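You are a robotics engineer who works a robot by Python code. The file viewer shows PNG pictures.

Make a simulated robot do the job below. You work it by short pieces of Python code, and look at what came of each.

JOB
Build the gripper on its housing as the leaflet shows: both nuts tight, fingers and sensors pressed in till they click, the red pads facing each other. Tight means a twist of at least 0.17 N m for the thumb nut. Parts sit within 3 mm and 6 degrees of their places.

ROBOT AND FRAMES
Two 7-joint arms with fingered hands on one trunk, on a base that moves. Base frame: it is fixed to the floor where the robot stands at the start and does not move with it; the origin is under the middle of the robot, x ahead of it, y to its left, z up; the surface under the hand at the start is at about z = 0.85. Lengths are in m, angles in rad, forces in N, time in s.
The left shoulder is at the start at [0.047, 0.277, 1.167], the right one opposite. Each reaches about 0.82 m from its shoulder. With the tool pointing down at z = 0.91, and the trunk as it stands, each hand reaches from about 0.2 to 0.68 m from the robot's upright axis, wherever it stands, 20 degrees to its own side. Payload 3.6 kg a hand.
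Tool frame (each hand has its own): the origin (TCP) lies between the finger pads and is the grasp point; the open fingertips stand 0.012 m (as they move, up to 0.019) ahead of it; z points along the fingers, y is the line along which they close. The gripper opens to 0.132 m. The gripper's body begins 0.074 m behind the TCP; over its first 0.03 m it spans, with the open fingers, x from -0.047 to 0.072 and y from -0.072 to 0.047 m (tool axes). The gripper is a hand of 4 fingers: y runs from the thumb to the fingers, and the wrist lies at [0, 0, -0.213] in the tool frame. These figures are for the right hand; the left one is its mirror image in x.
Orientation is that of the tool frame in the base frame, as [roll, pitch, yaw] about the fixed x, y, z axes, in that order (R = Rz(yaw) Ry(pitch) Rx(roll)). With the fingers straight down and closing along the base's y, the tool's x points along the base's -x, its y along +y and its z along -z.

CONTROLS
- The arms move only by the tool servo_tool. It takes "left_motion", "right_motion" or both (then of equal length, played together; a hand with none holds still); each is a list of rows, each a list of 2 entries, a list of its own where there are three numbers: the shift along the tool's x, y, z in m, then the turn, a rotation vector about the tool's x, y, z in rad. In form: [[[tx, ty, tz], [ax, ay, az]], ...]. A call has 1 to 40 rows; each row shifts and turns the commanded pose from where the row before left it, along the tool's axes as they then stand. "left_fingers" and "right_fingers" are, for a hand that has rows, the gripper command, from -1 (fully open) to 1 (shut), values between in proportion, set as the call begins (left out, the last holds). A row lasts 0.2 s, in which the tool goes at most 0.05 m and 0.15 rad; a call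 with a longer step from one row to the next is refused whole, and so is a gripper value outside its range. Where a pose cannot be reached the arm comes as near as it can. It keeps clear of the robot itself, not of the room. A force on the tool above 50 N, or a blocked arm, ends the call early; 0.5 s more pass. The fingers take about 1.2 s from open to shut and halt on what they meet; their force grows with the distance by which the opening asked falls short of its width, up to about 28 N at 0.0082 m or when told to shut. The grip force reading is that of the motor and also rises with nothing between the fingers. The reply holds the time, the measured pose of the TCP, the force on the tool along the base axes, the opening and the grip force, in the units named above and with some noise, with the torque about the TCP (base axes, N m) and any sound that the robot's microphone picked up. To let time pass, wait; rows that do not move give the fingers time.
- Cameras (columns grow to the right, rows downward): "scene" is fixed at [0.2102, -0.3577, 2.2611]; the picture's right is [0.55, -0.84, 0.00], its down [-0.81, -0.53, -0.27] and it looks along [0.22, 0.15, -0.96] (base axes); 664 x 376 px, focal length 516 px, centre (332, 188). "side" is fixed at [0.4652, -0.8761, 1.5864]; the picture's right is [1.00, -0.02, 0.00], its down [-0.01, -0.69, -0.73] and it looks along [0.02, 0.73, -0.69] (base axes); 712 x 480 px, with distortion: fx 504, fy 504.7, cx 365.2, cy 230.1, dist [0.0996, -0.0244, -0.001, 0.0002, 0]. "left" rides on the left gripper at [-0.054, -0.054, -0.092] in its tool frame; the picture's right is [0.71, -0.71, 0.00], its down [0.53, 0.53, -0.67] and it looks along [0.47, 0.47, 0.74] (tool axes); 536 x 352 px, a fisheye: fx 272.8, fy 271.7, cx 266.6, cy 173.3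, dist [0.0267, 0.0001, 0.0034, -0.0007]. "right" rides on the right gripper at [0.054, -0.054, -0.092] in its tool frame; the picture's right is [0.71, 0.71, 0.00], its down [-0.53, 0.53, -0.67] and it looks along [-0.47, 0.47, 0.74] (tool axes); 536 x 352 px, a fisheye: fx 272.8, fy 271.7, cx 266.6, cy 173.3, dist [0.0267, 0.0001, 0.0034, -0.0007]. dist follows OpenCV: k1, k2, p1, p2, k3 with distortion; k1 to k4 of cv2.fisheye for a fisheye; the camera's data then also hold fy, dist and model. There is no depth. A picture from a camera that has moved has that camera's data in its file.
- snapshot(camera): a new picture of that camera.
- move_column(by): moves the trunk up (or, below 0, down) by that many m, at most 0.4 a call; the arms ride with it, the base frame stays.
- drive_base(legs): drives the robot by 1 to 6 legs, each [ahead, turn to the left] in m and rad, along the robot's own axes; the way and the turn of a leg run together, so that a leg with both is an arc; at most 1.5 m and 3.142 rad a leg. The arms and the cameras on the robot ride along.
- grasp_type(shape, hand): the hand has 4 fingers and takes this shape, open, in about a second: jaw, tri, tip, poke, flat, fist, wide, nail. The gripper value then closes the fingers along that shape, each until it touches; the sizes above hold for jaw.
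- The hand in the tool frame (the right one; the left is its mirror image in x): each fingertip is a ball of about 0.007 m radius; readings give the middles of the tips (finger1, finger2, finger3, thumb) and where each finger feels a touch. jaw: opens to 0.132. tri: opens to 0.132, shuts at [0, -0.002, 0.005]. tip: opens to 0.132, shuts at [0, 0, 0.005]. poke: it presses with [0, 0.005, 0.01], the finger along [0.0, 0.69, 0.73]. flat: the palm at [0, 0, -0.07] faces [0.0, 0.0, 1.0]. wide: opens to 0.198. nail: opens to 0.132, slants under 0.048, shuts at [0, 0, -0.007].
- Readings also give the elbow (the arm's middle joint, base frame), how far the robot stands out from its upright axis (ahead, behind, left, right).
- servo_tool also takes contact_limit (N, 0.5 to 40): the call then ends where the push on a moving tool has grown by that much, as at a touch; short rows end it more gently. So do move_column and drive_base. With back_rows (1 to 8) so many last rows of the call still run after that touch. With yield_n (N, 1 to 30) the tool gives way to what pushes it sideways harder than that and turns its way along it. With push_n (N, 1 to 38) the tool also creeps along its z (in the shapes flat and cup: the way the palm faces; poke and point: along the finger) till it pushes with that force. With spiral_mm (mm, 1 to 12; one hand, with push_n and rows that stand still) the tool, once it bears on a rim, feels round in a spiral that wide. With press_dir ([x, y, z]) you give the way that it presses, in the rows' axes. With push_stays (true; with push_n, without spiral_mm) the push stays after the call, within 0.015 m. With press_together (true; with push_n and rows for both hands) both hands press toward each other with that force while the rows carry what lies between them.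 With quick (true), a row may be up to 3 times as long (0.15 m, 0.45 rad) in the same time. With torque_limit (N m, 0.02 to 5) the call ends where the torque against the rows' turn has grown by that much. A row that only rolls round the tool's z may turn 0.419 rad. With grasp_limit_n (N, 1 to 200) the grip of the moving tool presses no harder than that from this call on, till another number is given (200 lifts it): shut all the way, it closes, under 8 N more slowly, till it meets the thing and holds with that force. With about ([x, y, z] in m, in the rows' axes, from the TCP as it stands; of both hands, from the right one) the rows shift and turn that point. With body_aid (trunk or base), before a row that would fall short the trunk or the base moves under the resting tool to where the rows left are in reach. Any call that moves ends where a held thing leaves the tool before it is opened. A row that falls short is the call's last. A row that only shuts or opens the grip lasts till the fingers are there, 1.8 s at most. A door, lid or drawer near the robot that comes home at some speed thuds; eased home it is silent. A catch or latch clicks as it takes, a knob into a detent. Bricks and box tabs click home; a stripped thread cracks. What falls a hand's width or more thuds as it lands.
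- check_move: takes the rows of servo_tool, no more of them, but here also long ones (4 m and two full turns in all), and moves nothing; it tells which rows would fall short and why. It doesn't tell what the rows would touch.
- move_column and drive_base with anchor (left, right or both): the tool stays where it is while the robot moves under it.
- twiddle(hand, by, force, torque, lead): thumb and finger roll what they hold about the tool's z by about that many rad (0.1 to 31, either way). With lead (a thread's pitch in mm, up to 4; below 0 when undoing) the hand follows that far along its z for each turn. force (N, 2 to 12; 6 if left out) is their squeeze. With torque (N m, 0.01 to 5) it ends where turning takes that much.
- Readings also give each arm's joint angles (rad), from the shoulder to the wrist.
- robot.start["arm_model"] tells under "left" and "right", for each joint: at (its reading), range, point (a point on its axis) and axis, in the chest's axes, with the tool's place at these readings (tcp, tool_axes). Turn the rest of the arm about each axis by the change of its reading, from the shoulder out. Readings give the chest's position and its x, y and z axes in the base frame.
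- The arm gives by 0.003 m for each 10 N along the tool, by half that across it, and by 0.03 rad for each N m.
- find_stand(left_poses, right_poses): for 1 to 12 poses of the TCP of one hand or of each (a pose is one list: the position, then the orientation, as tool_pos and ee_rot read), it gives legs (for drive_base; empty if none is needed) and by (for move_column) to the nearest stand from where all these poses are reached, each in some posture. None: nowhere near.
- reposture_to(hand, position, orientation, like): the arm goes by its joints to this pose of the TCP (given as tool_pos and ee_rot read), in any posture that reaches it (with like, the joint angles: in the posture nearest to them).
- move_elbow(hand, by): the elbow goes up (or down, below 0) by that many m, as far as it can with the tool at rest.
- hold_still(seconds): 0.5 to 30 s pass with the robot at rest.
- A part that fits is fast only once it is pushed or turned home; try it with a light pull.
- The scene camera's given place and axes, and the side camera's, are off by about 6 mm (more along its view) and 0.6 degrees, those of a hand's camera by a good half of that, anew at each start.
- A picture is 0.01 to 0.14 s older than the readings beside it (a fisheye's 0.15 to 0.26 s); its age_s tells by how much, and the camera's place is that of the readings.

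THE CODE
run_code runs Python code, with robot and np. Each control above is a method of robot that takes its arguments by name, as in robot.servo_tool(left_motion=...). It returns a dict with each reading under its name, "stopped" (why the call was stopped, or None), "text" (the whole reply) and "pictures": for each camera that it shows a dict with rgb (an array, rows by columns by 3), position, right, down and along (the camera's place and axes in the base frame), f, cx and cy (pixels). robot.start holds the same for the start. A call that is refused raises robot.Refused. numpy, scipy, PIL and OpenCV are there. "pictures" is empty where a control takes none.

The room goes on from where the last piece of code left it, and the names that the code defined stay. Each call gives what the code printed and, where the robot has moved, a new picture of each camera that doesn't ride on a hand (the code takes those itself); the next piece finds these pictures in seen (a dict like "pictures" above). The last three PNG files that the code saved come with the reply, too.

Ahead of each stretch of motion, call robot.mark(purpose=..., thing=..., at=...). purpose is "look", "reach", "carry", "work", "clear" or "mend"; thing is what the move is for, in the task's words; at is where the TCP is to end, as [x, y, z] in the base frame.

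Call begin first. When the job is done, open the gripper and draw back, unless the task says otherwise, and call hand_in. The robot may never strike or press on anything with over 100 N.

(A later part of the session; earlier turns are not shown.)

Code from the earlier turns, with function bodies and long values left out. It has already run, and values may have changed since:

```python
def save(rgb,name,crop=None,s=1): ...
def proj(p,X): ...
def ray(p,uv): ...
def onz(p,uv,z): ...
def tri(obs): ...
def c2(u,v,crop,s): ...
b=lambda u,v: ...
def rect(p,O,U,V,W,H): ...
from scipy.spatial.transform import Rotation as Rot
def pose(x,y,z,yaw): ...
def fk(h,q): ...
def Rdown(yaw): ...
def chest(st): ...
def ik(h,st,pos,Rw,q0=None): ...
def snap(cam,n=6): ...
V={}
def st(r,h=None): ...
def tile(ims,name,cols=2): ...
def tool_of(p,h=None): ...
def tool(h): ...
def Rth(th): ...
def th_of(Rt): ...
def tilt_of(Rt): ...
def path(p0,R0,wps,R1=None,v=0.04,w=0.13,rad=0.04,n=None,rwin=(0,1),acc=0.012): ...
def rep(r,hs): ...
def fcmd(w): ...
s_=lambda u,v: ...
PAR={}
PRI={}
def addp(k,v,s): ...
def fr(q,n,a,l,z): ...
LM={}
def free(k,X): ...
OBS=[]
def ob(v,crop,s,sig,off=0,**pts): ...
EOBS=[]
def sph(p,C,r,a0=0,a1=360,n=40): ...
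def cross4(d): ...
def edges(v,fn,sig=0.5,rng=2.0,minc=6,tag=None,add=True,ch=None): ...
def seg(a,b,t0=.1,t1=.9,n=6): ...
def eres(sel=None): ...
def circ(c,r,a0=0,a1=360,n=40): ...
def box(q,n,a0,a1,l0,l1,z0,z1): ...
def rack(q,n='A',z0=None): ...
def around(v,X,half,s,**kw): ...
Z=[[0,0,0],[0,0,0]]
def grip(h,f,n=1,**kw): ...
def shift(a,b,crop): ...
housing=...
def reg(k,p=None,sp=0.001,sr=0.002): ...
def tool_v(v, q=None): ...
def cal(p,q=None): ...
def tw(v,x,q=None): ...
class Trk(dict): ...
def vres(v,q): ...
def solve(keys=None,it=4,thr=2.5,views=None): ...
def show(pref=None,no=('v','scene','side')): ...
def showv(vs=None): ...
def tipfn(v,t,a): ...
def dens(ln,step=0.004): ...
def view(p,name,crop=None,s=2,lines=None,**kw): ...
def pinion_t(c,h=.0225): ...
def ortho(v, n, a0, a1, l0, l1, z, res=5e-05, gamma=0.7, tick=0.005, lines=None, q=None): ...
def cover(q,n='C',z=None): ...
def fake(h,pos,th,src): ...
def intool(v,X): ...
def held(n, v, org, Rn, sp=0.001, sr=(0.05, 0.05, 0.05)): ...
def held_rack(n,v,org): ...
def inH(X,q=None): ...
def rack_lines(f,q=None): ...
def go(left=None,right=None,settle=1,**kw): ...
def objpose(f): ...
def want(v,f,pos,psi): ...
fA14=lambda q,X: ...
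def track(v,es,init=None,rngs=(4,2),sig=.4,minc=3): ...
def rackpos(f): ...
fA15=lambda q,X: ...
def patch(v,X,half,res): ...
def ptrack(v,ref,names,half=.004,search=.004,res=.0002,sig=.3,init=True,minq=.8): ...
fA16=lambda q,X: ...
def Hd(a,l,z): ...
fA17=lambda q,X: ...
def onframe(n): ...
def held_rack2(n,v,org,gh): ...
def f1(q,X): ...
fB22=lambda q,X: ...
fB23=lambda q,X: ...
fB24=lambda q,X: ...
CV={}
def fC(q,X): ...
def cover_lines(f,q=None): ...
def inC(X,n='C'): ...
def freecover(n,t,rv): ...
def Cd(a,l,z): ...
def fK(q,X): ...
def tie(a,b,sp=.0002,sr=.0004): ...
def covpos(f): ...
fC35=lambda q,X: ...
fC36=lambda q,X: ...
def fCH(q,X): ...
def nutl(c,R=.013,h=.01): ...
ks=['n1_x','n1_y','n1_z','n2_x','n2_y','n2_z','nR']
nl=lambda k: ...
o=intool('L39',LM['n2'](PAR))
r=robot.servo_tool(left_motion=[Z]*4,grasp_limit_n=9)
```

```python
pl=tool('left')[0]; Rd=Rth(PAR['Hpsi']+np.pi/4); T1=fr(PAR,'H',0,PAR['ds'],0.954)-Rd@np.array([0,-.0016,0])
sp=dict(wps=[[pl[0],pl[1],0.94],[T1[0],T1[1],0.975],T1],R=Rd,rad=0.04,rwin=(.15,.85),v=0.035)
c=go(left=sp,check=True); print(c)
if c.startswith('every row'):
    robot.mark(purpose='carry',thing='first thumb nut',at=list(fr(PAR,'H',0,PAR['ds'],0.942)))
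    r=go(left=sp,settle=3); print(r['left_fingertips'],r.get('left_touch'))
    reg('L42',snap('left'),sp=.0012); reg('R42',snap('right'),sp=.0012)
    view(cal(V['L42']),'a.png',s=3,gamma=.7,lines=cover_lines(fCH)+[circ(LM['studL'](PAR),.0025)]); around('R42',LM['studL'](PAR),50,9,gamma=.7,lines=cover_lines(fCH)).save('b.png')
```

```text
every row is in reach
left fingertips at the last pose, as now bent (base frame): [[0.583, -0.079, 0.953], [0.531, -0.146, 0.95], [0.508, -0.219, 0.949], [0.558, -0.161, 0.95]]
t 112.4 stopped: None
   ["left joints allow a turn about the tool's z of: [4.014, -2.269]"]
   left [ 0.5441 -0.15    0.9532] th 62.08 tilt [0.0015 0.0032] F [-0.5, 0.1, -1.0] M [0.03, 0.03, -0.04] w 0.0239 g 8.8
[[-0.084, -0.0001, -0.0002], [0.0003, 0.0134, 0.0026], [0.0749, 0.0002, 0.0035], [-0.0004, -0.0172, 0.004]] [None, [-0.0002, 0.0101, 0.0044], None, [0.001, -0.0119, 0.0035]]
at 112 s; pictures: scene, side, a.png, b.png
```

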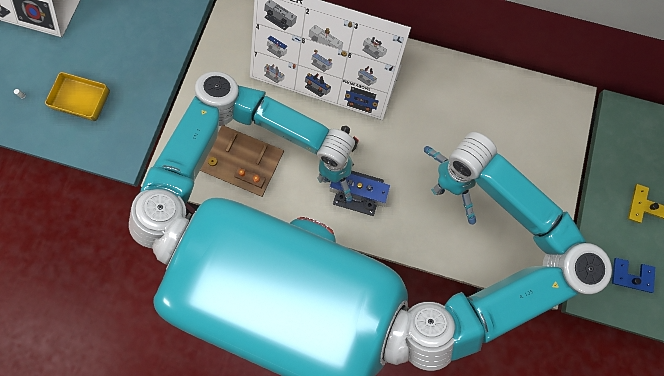

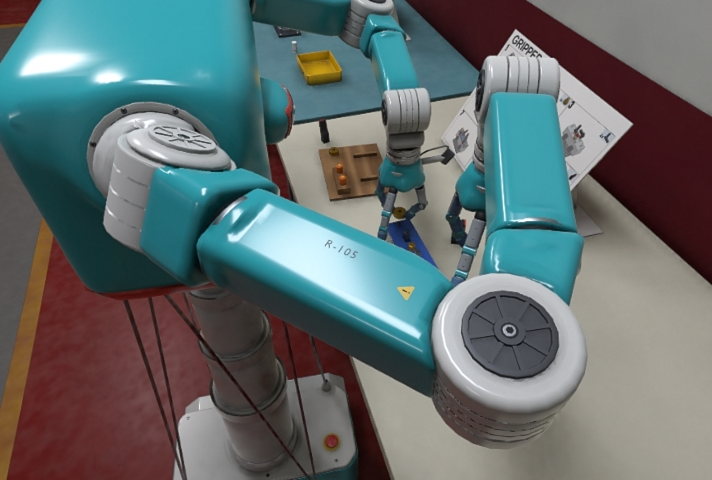

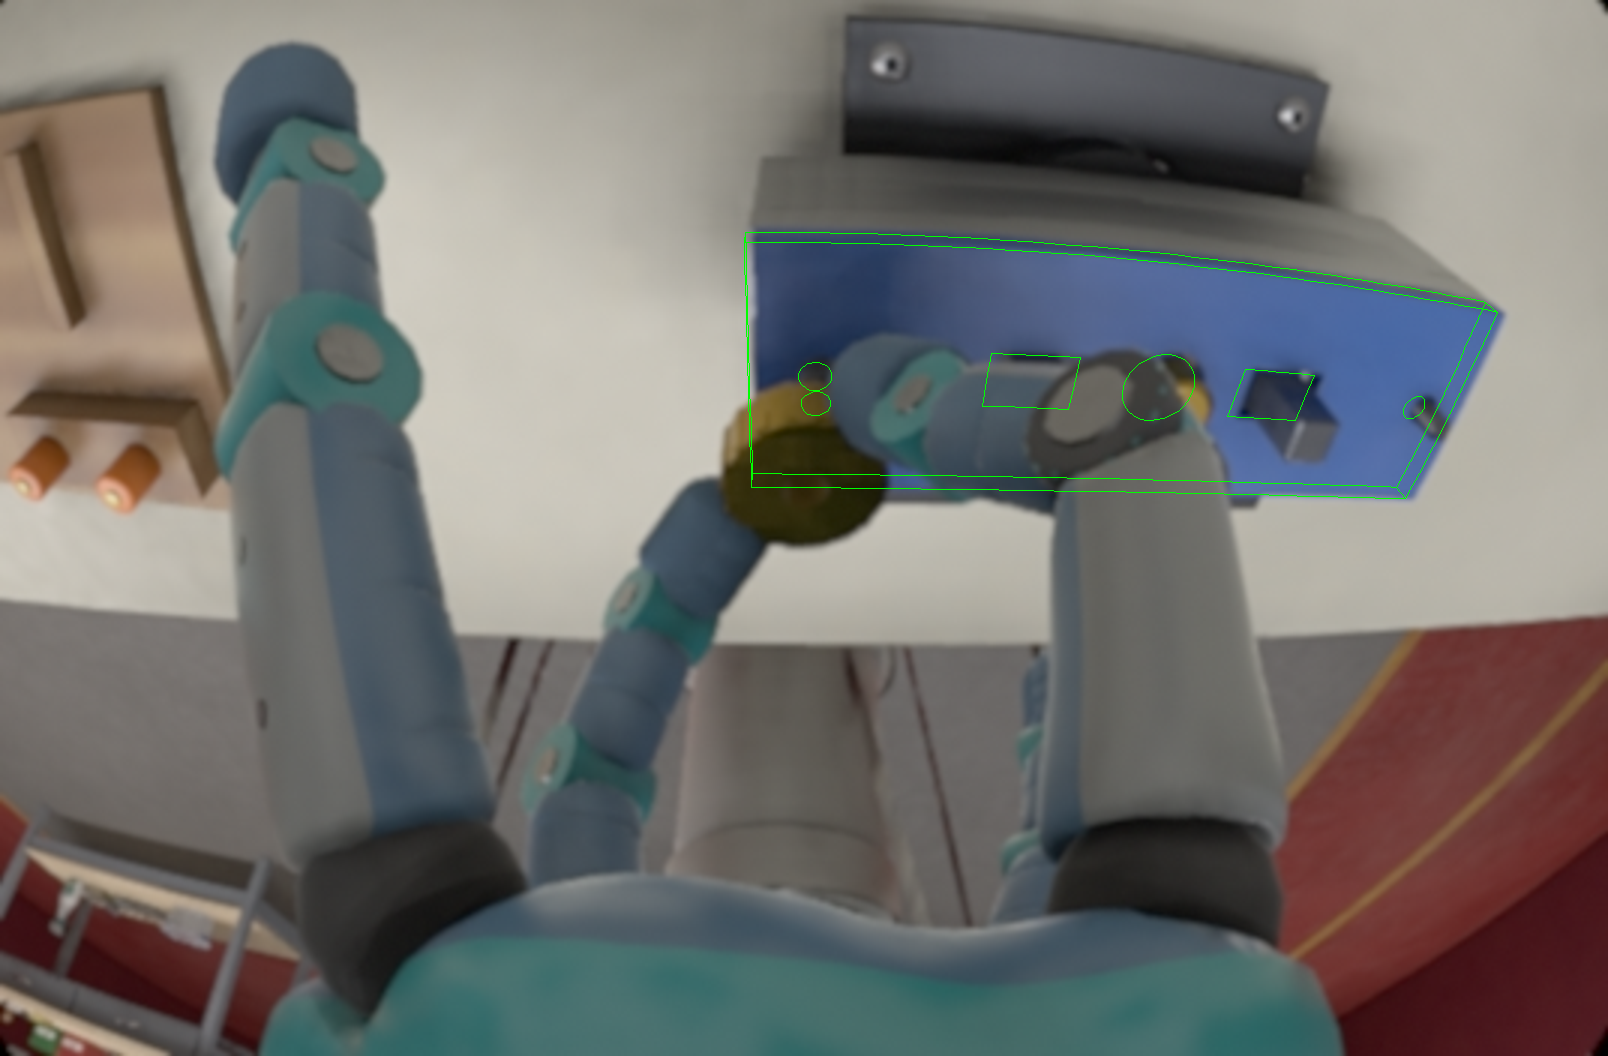

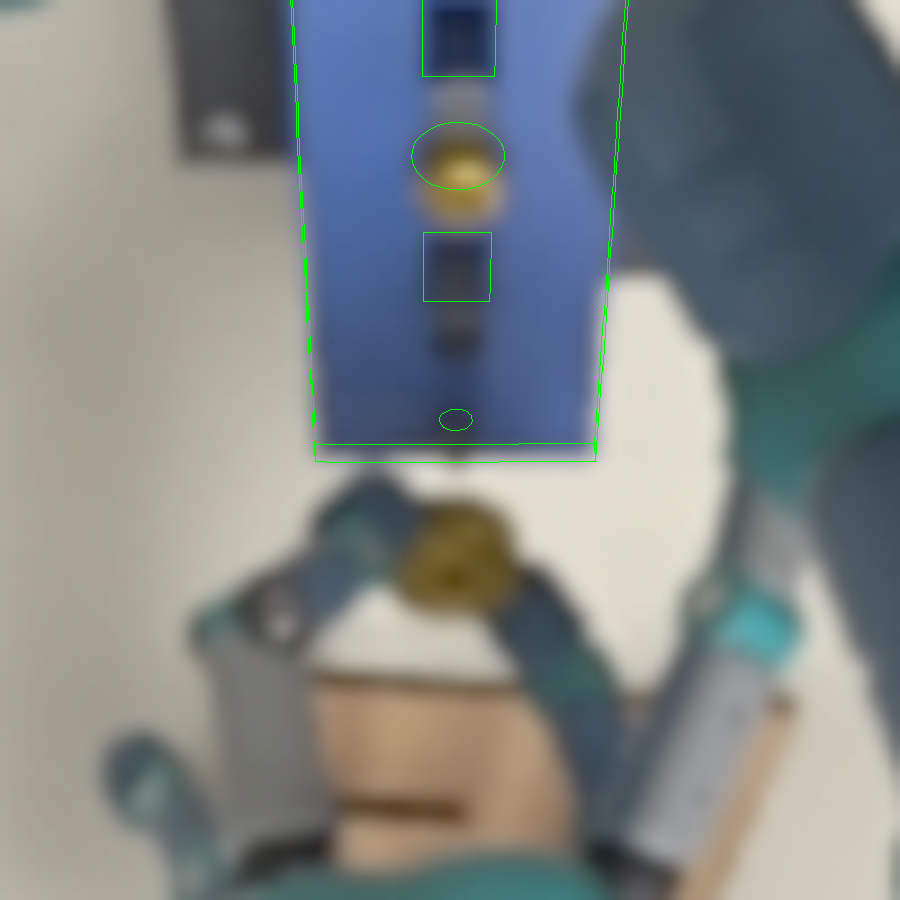

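```python
for k,g_ in CV.items(): LM['X'+k]=lambda q,g_=g_:fCH(q,g_(q))
ob('L42',(0,0),3,.6,b2=(847,19),Xk3=(1505,316),Xk4=(1411,500),r1p3=(1329,462),r1p4=(1292,461),r1p2=(1338,423),h2=(752,234))
solve(keys=[k for k in PAR if k.startswith('vL42_')],views=['L42'])
for e in [('Xk2','Xk1',.1,.5,5),('h2','h3',.05,.95,12),('Xk3','Xk4',.1,.4,3),('Xk3','Xk4',.75,.95,3),('Xk4','Xk1',.03,.18,4),('Xk4','Xk1',.68,.78,3),('b2','b1',.03,.3,4)]: edges('L42',seg(*e),sig=.4,rng=2,tag=e[:2],minc=2)
solve(keys=[k for k in PAR if k.startswith('vL42_')],views=['L42']); showv(['L42']); eres(['L42'])
def held_nut(n,v,org):
    f=held(n,v,org,np.diag([-1.,1,-1]),sp=(.001,.001,.0008),sr=(.04,.04,1e-4)); LM[n+'top']=lambda q:f(q,[0,0,0]); return f
def nut_lines(f): q=PAR; return [f(q,l) for l in (circ([0,0,0],q['nR']),circ([0,0,-q['nh']],q['nR']),circ([0,0,0],.003))]
fN=held_nut('HN','L42',[0,-.0013,-.0008])
tile([around('L42',fN(PAR,[0,0,-.004]),50,8,gamma=.45,grid=10),around('L42',fN(PAR,[0,0,-.004]),50,8,gamma=.45,lines=nut_lines(fN)+cover_lines(fCH))],'a.png')
```

```text
outlier L42 r1p2 [2.1 0.8]
rms 1.40
  outlier L42 r1p2 [2.7 0.5]
rms 1.27
L42 [-1.2  0.7 -1.2  0.  -0.7 -0.1]
L42 ('Xk2', 'Xk1') [ 0.7  1.1 -0.1 -0.2  0.1]
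L42 ('h2', 'h3') [ 0.5  0.4  0.3 -0.3 -0.1 -0.1  0.4 -0.3]
L42 ('Xk3', 'Xk4') [0.3 0.3 0.2]
L42 ('Xk3', 'Xk4') [0.2 0.1 0.1]
L42 ('Xk4', 'Xk1') [ 0.  -0.1 -0.3 -0.2]
L42 ('Xk4', 'Xk1') [0.4]
L42 ('b2', 'b1') [-0.6 -1.  -0.2 -0. ]
at 112 s; pictures: a.png
```

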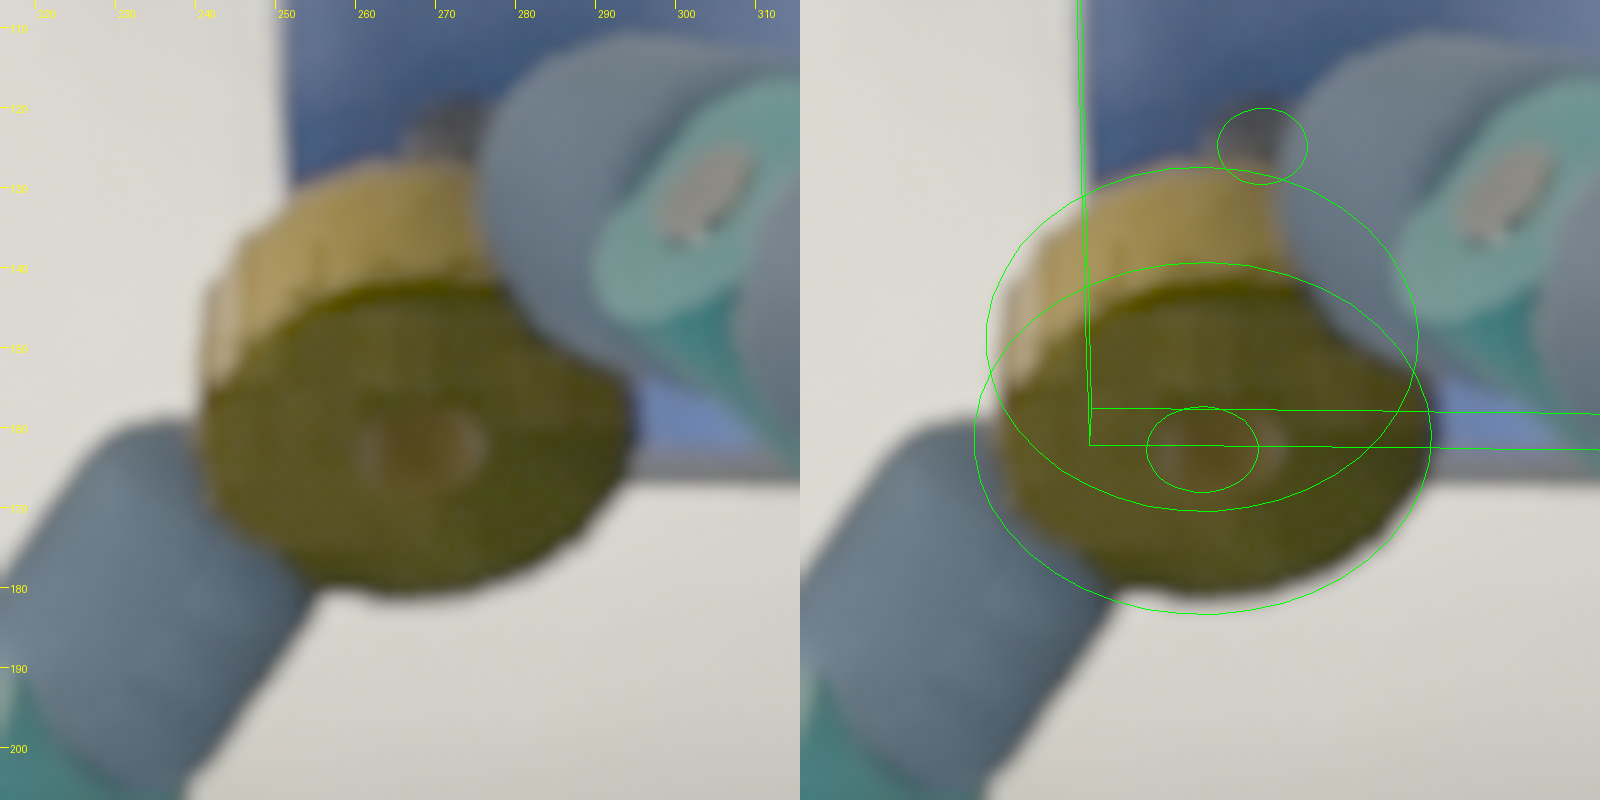

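```python
addp('nRt',.012,.001); addp('nRb',.012,.001)
def nut_fit(n,v,f,cpx,top=((130,185),(265,330),(20,95)),bot=((5,75),),extra=[]):
    # arcs in image angles (0 = image top, counted toward image left)
    p=cal(V[v]); O,Ro=objpose(f); e1=-(p['down']-Ro[:,2]*(p['down']@Ro[:,2])); a0=np.degrees(np.arctan2(e1@Ro[:,1],e1@Ro[:,0]))
    OBS[:]=[o for o in OBS if o[1]!=n+'top' or o[0]!=v]; OBS.append((v,n+'top',np.array(cpx,float),.5))
    keys=[k for k in PAR if k.startswith(n+'_')]+extra
    solve(keys=keys,views=[v])
    for rg in (3,1.75):
        EOBS[:]=[e for e in EOBS if not(e[0]==v and e[5] in(n+'t',n+'b'))]
        for a,b in top: edges(v,lambda q,p,a=a,b=b:f(q,circ([0,0,0],q['nRt'],a0+a,a0+b,7)),sig=.5,rng=rg,tag=n+'t',minc=1.2)
        for a,b in bot: edges(v,lambda q,p,a=a,b=b:f(q,circ([0,0,-q['nh']],q['nRb'],a0+a,a0+b,7)),sig=.5,rng=rg,tag=n+'b',minc=1.2)
        solve(keys=keys,views=[v])
    show((n+'_','nR','nh'))
def nut_lines(f): q=PAR; return [f(q,l) for l in (circ([0,0,0],q['nRt']),circ([0,0,-q['nh']],q['nRb']),circ([0,0,0],.003),circ([0,0,-.0165],.003))]
EOBS[:]=[e for e in EOBS if not(e[0]=='L39' and e[5]=='rim')]
f39=held_nut('N39','L39',[.0002,0,.0016])
for k in ('N39_r0','N39_r1'): PRI[k]=(0,1e-4)
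PRI['N39_t2']=(.0016,1e-4)
nut_fit('N39','L39',f39,[263.9,161.4],top=((-50,60),(110,180),(180,250)),bot=((-30,60),),extra=['nRt','nRb','nh'])
nut_fit('HN','L42',fN,[268,162.5],top=((-15,65),(160,215),(215,275)),bot=((-10,60),))
tile([around('L39',f39(PAR,[0,0,-.004]),40,10,gamma=.45,lines=nut_lines(f39)),around('L42',fN(PAR,[0,0,-.004]),40,10,gamma=.45,lines=nut_lines(fN))],'a.png')
print(inH(fN(PAR,[[0,0,0],[0,0,-.0165]]))*1000)
```

```text
rms 0.33
rms 1.43
rms 0.66
nR 12.3±0.1; nh 9.9±0.8; nRt 12.1±0.1; nRb 12.2±0.4; N39_t0 0.3±0.1; N39_r0 0.0±0.1; N39_t1 0.2±0.1; N39_r1 0.0±0.1; N39_t2 1.6±0.1; N39_r2 -0.0±0.1
  outlier L42 r1p2 [2.7 0.5]
rms 1.24
  outlier L42 r1p2 [2.7 0.5]
rms 1.30
  outlier L42 r1p2 [2.7 0.5]
rms 1.05
nR 12.3±0.1; nh 9.9±0.8; HN_t0 1.4±0.2; HN_r0 -6.1±15.3; HN_t1 -1.3±0.2; HN_r1 -75.5±11.8; HN_t2 0.4±0.4; HN_r2 -0.0±0.1; nRt 12.1±0.1; nRb 12.2±0.4
[[  1.0364  69.1169 951.5882]
 [  1.8885  70.1147 935.1405]]
at 112 s; pictures: a.png
```

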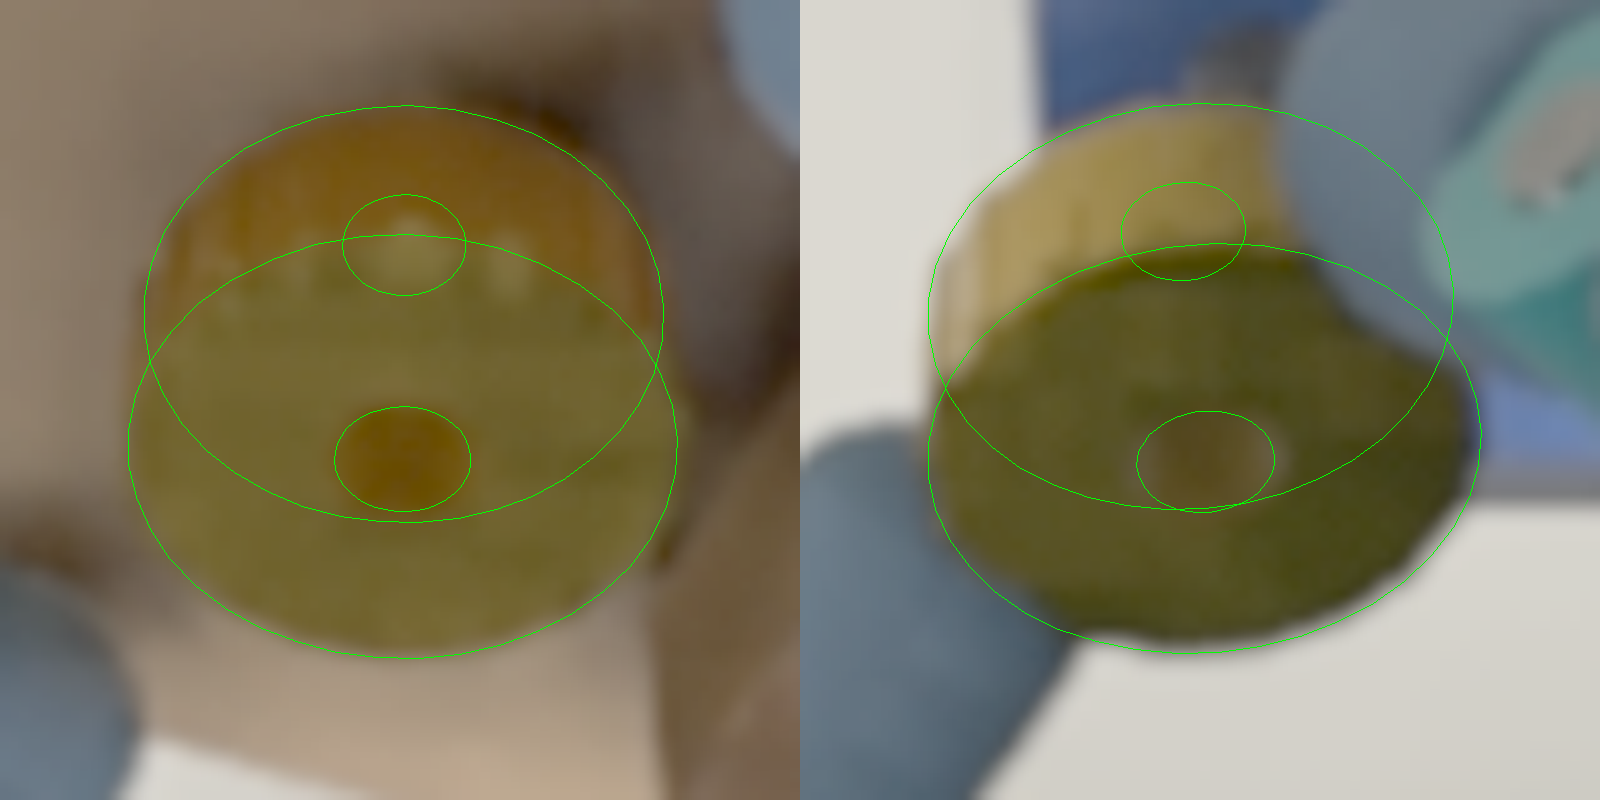

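```python
show()
```

```text
left_t0 0.6±0.3; left_r0 -1.4±1.3; left_t1 0.0±0.4; left_r1 -5.8±1.4; left_t2 1.5±0.6; left_r2 1.3±1.4; right_t0 -1.8±0.3; right_r0 3.8±1.2; right_t1 0.6±0.4; right_r1 -2.4±1.3; right_t2 3.5±0.5; right_r2 2.0±1.2; Hx 562.3±0.3; Hy -217.6±0.3; Hpsi 291.0±1.4; Hz 913.9±0.5; HW 52.1±0.1; HL 155.7±0.3; pW 40.8±0.1; pL 67.8±0.1; sa -38.0±0.1; sl 39.9±0.1; sz 896.6±0.6; bW 110.1±0.2; bL 121.1±0.4; bz 854.9±0.6; ds 66.1±0.1; studz 927.2±0.5; pinz 911.9±0.7; pz 905.0±0.5; Tx 458.9±0.5; Ty 113.1±0.6; Tpsi 183.6±2.4; TW 150.2±0.5; TL 201.6±0.5; Tz 853.7±0.8; Cx 495.0±0.5; Cy 119.1±0.5; Cpsi 181.3±1.9; CW 52.1±0.1; CL 156.5±0.4; Cz 872.1±0.6; wl 26.1±0.1; Ax 625.4±0.4; Ay -373.9±0.5; Apsi -146.2±4.2; ps 9.1±0.1; postz 879.5±0.6; barz 858.3±0.6; barn 19.7±0.1; barl 39.9±0.2; tabz 849.5±0.6; nut1_x 408.0±0.9; nut1_y 175.5±1.1; nut1_z 870.4±1.6; nut2_x 417.5±0.9; nut2_y 121.2±1.2; nut2_z 870.5±1.6; pinion_x 598.8±0.6; pinion_y 116.2±0.7; pinion_z 871.4±1.0; sens1_x 424.4±0.9; sens1_y 81.6±0.6; sens1_z 892.1±1.2; sens2_x 432.5±0.8; sens2_y 37.2±0.5; sens2_z 892.1±1.1; tabNL_x 238.8±5.9; tabNL_y 309.5±4.7; tabNL_z 850.3±7.3; leafBR_x 787.9±2.1; leafBR_y -157.6±2.6; leafBR_z 849.5±3.9; leafBL_x 684.9±1.2; leafBL_y 248.2±4.1; leafBL_z 853.4±3.8; tipr 8.2±0.2; tipo 1.4±0.3; tipz 0.5±0.4; sbw 21.7±0.3; sba -49.0±0.2; rootn 11.6±0.2; hubz 926.6±0.5; HA_t0 0.9±0.3; HA_r0 36.2±6.8; HA_t1 0.4±0.3; HA_r1 -42.8±9.1; HA_t2 4.0±0.5; HA_r2 -16.3±7.2; Bx 619.6±0.7; By -518.0±0.8; Bpsi 565.5±5.1; HB_t0 -0.8±0.3; HB_r0 21.9±7.1; HB_t1 0.2±0.3; HB_r1 -33.4±10.8; HB_t2 3.3±0.5; HB_r2 -7.1±7.8; r1a 0.6±0.1; r1l -26.1±0.1; r1psi 8.8±5.4; ww 11.4±0.1; wh 17.1±0.1; hr 7.6±0.1; Ct 4.4±0.3; T1_t0 5.8±0.1; T1_r0 199.1±8.7; T1_t1 -6.6±0.5; T1_r1 -1178.4±17.5; T1_t2 30.4±0.5; T1_r2 -111.6±5.5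; Kx 492.2±0.7; Ky 114.6±0.8; Kpsi 168.6±2.0; HC_t0 -1.8±0.3; HC_r0 1.0±5.0; HC_t1 -2.1±0.3; HC_r1 2.2±5.1; HC_t2 4.3±0.6; HC_r2 0.4±1.7; n2_x 416.0±1.1; n2_y 121.3±1.0; n2_z 870.5±0.9; n1_x 406.5±1.2; n1_y 175.9±0.9; n1_z 870.3±0.9; nR 12.3±0.1; nh 9.9±0.8; HN_t0 1.4±0.2; HN_r0 -6.1±15.3; HN_t1 -1.3±0.2; HN_r1 -75.5±11.8; HN_t2 0.4±0.4; HN_r2 -0.0±0.1; nRt 12.1±0.1; nRb 12.2±0.4; N39_t0 0.3±0.1; N39_r0 0.0±0.1; N39_t1 0.2±0.1; N39_r1 0.0±0.1; N39_t2 1.6±0.1; N39_r2 -0.0±0.1
at 112 s; pictures: none, as the robot has not moved
```

```python
ims=[]
for v in ('L42','R42'):
    ims.append(around(v,fr(PAR,'H',0,PAR['ds'],.94),70 if v[0]=='L' else 35,5 if v[0]=='L' else 10,lines=nut_lines(fN)+housing(PAR)))
tile(ims,'a.png')
O,Ro=objpose(fN); print(inH(O),Ro, tool_v('L42'))
print(list(V.keys()))
```

```text
[0.001  0.0691 0.9516] [[ 0.467  -0.8837 -0.0321]
 [ 0.8807  0.468  -0.0727]
 [ 0.0793  0.0057  0.9968]] (array([ 0.5429, -0.1493,  0.952 ]), array([[-0.4683, -0.8836,  0.0022],
       [-0.8836,  0.4683,  0.0033],
       [-0.0039, -0.0004, -1.    ]]))
['S0', 'D0', 'L0', 'R0', 'L1', 'R1', 'L2', 'R2', 'L3', 'R3', 'S3', 'D3', 'L4', 'R4', 'L5', 'L6', 'R6', 'L7', 'R7', 'D7', 'L8', 'R8', 'L9', 'R9', 'L10', 'R10', 'L11', 'R11', 'D11', 'R12', 'R13', 'R14', 'R15', 'R16', 'R17', 'R18', 'R19', 'R20', 'R21', 'R22', 'R23', 'R24', 'R25', 'L25', 'L26', 'R26', 'L27', 'L28', 'D28', 'S28', 'R28', 'L29', 'L30', 'L31', 'L32', 'L33', 'L34', 'R34', 'L35', 'R35', 'L36', 'R36', 'L37', 'R37', 'L38', 'L39', 'L40', 'L41', 'L42', 'R42']
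at 112 s; pictures: a.png
```

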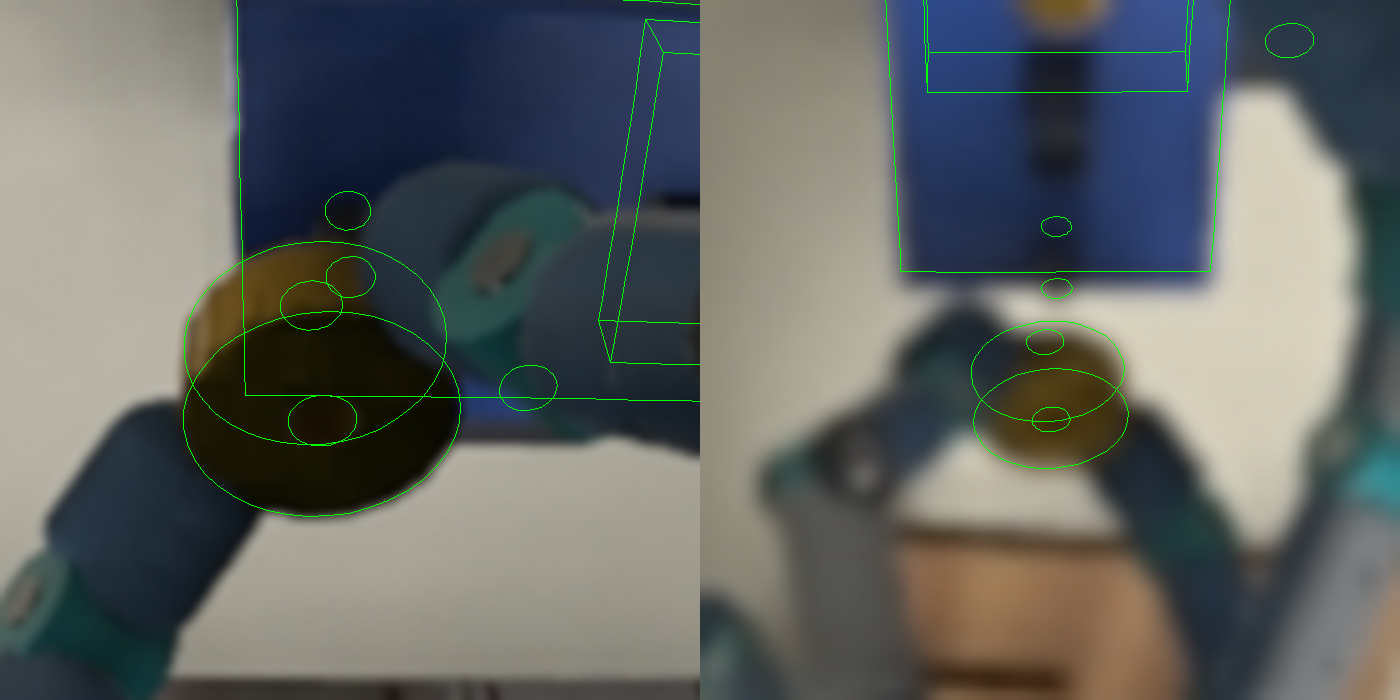

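```python
view(cal(V['L42']),'a.png',None,2.5,gamma=.7)
pS=snap('side',4); view(pS,'b.png',None,2,gamma=.8)
view(cal(V['R42']),'c.png',None,2.5,gamma=.7)
```

```text
at 112 s; pictures: a.png, b.png, c.png
```

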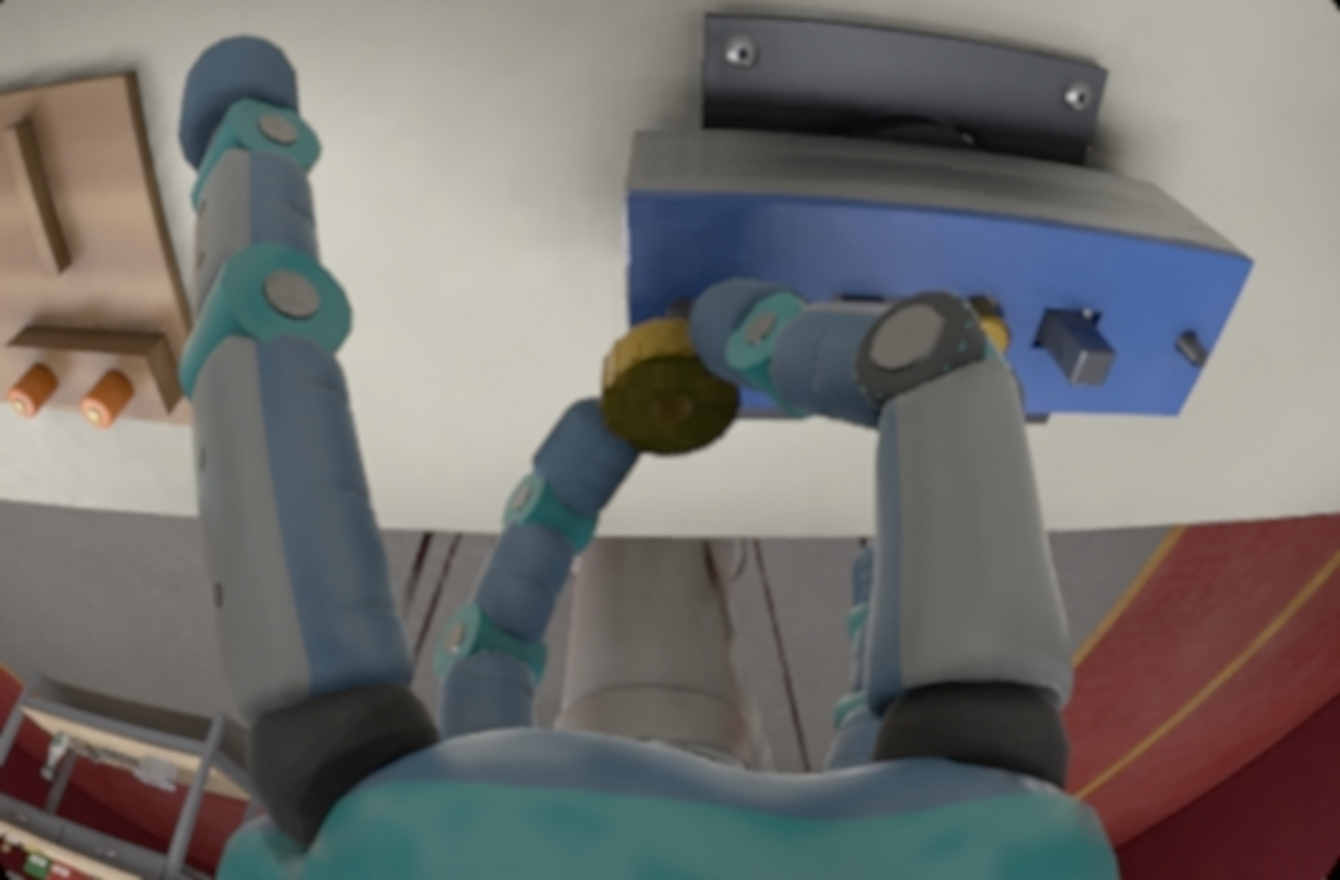

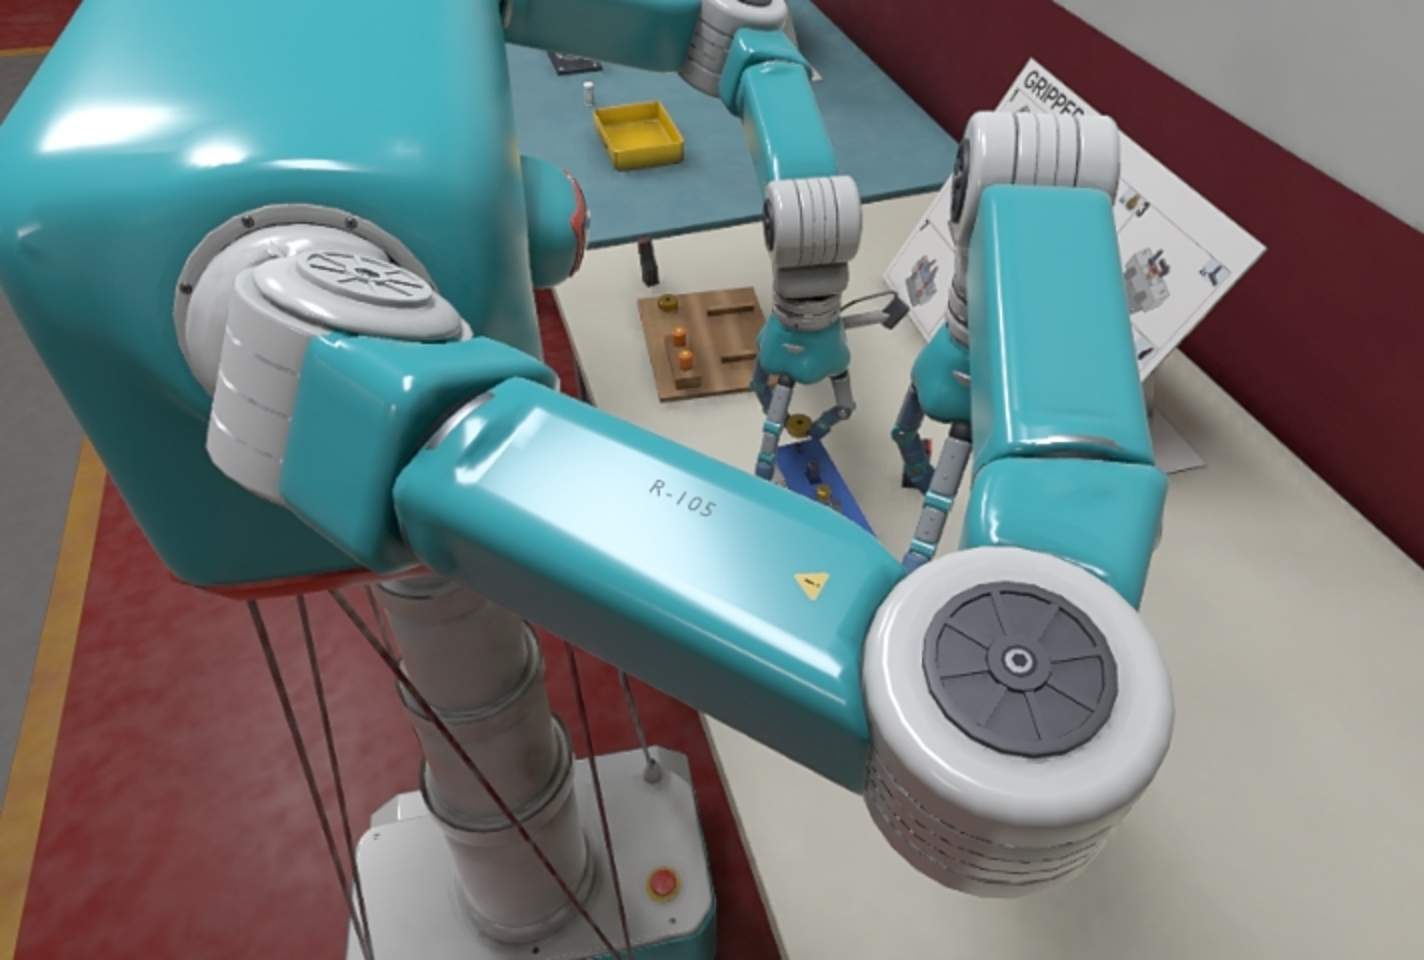

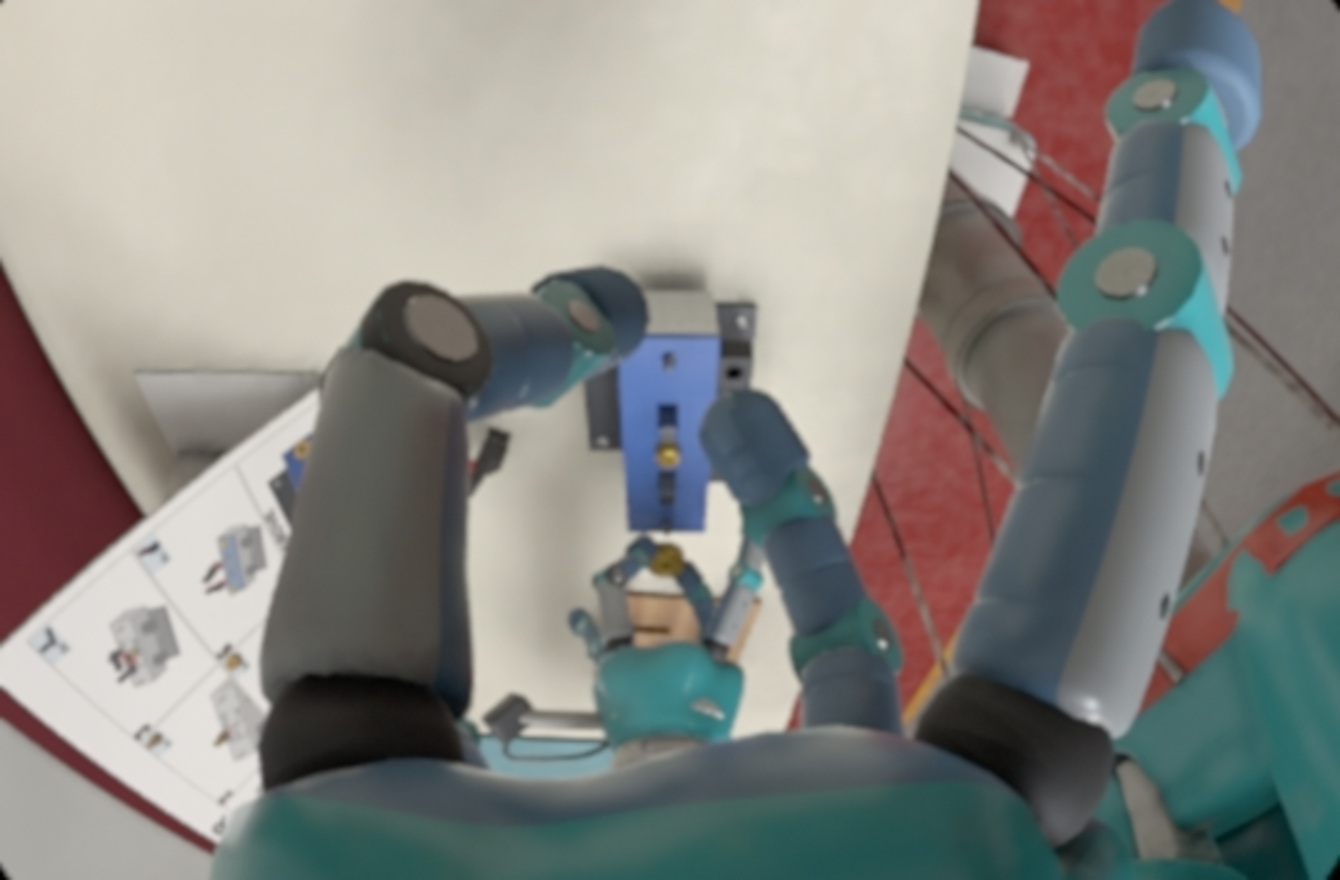

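```python
def level(v,f,Xobj,pos,frac=1.0):
    # tool pose that brings the object's point Xobj to pos, its z axis upright (by frac), keeping the yaw
    O,Ro=objpose(f); pt,Rt=tool_v(v); z=Ro[:,2]; ax=np.cross(z,[0,0,1.]); dR=Rot.from_rotvec(ax*frac).as_matrix()
    return np.array(pos)+dR@(pt-f(PAR,Xobj)),dR@Rt
tp,tR=level('L42',fN,[0,0,-.0165],fr(PAR,'H',0.0005,PAR['ds'],0.9272+.003),0.6)
print(tp-tool_v('L42')[0],tilt_of(tR))
robot.mark(purpose='carry',thing='first thumb nut',at=[float(x) for x in tp])
r=go(left=dict(wps=[tp],R=tR,view='L42',v=.003,w=.02),settle=3,contact_limit=2.5)
reg('L43',snap('left',8),sp=.0015,sr=.003); reg('R43',snap('right',8),sp=.0015,sr=.003)
view(cal(V['L43']),'a.png',(200,0,536,220),4,gamma=.7,lines=housing(PAR)+cover_lines(fCH))
print([ (o[1]) for o in OBS if o[0]=='L42'],[e[5] for e in EOBS if e[0]=='L42'],[ (o[1]) for o in OBS if o[0]=='R42'],[e[5] for e in EOBS if e[0]=='R42'])
```

```text
[ 0.0001 -0.0035 -0.005 ] [-0.0171 -0.0404]
t 114.0 stopped: None
   ["left joints allow a turn about the tool's z of: [4.014, -2.443]"]
   left [ 0.5438 -0.1541  0.9487] th 61.65 tilt [-0.0203 -0.0395] F [0.5, 0.7, -0.6] M [0.01, -0.01, 0.02] w 0.0239 g 9.2
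['b2', 'Xk3', 'Xk4', 'r1p3', 'r1p4', 'r1p2', 'h2', 'HNtop'] [('Xk2', 'Xk1'), ('h2', 'h3'), ('Xk3', 'Xk4'), ('Xk3', 'Xk4'), ('Xk4', 'Xk1'), ('Xk4', 'Xk1'), ('b2', 'b1'), 'HNt', 'HNt', 'HNt', 'HNb'] [] []
at 114 s; pictures: scene, side, a.png
```

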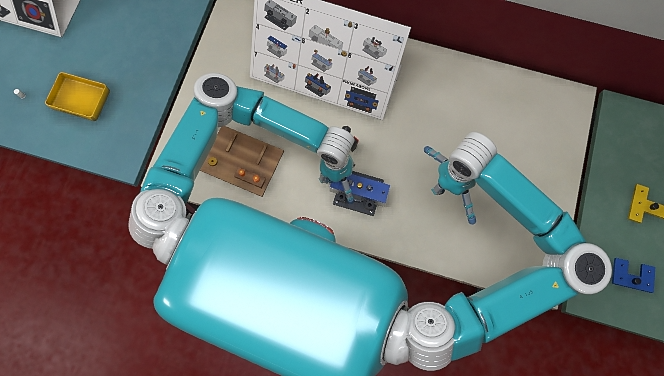

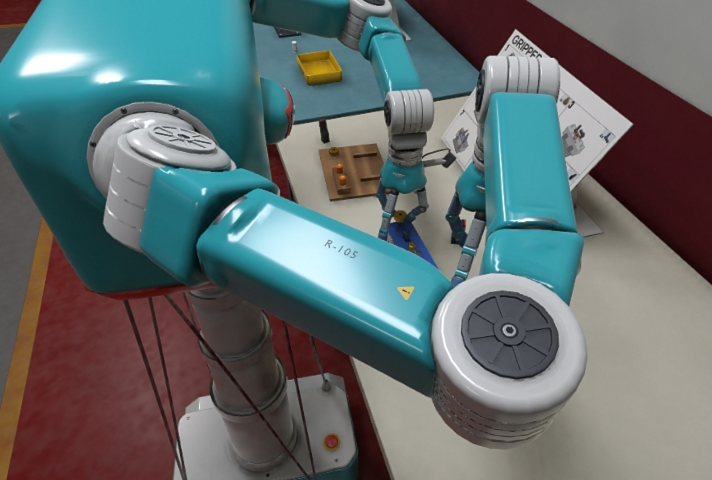

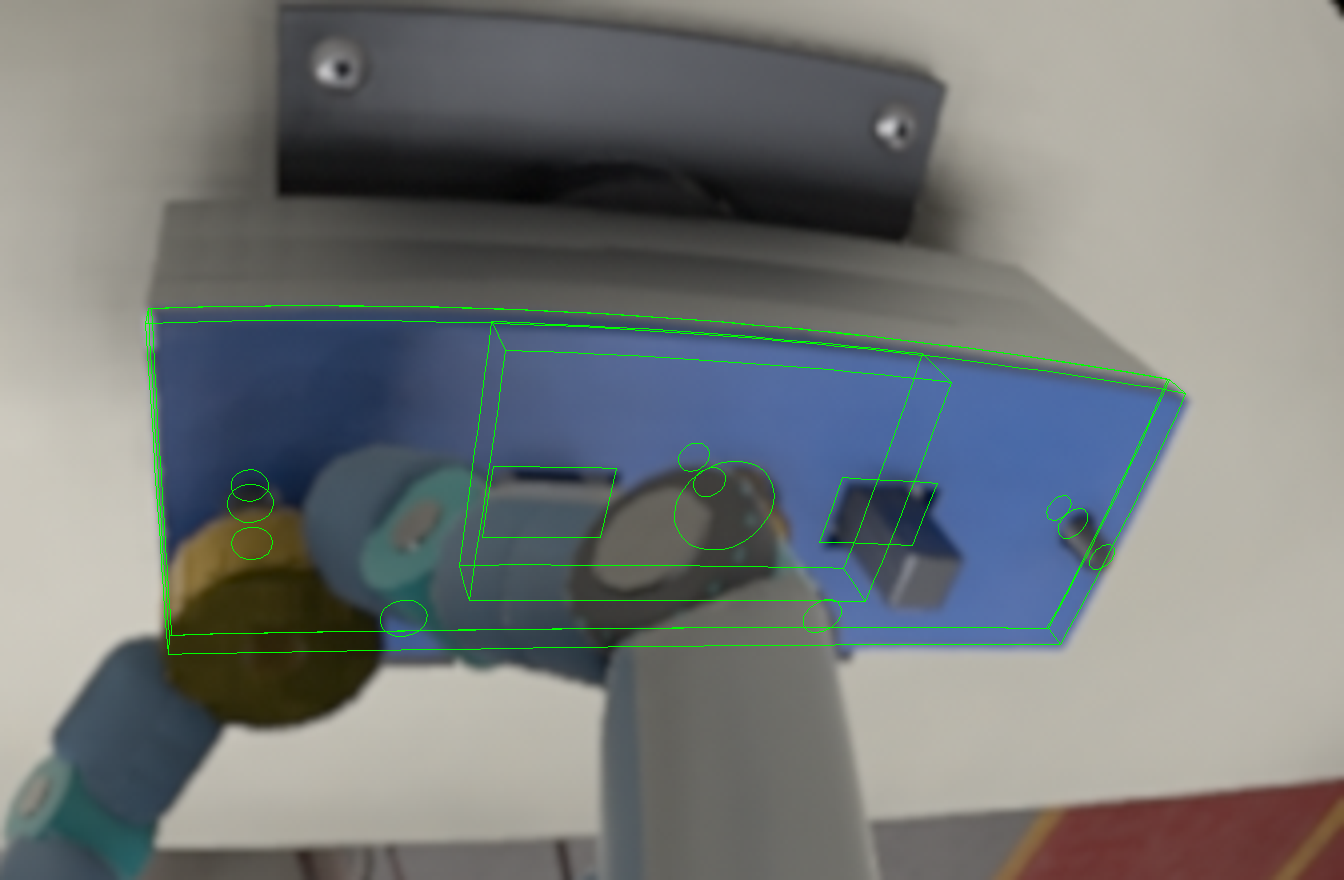

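```python
def refit(v,ref,names,segs,half=.004):
    ptrack(v,ref,names,half=half)
    ks=[k for k in PAR if k.startswith(f'v{v}_')]
    for rg in (2.5,1.5):
        EOBS[:]=[e for e in EOBS if not(e[0]==v and isinstance(e[5],tuple))]
        for a,b,t0,t1 in segs: edges(v,seg(a,b,t0,t1,6),sig=.5,rng=rg,tag=(a,b),minc=3)
        solve(keys=ks,views=[v])
    showv([v])
SEGL=[('Xk2','Xk1',.05,.5),('h2','h3',.05,.95),('Xk3','Xk4',.05,.4),('Xk3','Xk4',.7,.95),('Xk4','Xk1',.03,.2),('b2','b1',.03,.2)]
refit('L43','L42',['b2','b3','Xk3','Xk4','r1p3','r1p4','r1p2','h2'],SEGL)
fN3=lambda q,X:fN(q,X,'L43')
print(inH(fN3(PAR,[0,0,0])),inH(fN3(PAR,[0,0,-.0165])))
tile([around('L43',fr(PAR,'H',0,PAR['ds'],.94),60,6,lines=nut_lines(fN3)+housing(PAR)+cover_lines(fCH),gamma=.6),around('L43',fr(PAR,'H',0,PAR['ds'],.94),60,6,gamma=.6),
 around('R43',fr(PAR,'H',0,PAR['ds'],.94),30,12,gamma=.6),around('L43',fr(PAR,'H',0,-.05,.92),60,6,lines=housing(PAR)+cover_lines(fCH),gamma=.6)],'a.png')
```

```text
rms 0.39
rms 0.44
['b2 lost 0.80', 'b3 1.00 (-0.1,0.1)', 'Xk3 1.00 (0.2,0.0)', 'Xk4 1.00 (-0.1,-0.2)', 'r1p3 0.99 (-0.1,0.1)', 'r1p4 1.00 (-0.0,0.1)', 'r1p2 1.00 (-0.1,-0.1)', 'h2 0.98 (0.2,-0.0)']
L43 [ 0.1  0.4 -0.4  1.2 -0.4  1.5]
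rms 0.66
rms 0.66
L43 [-0.   0.3 -0.7  0.  -0.9  1.9]
[0.0005 0.0646 0.9477] [0.0008 0.065  0.9312]
at 114 s; pictures: a.png
```

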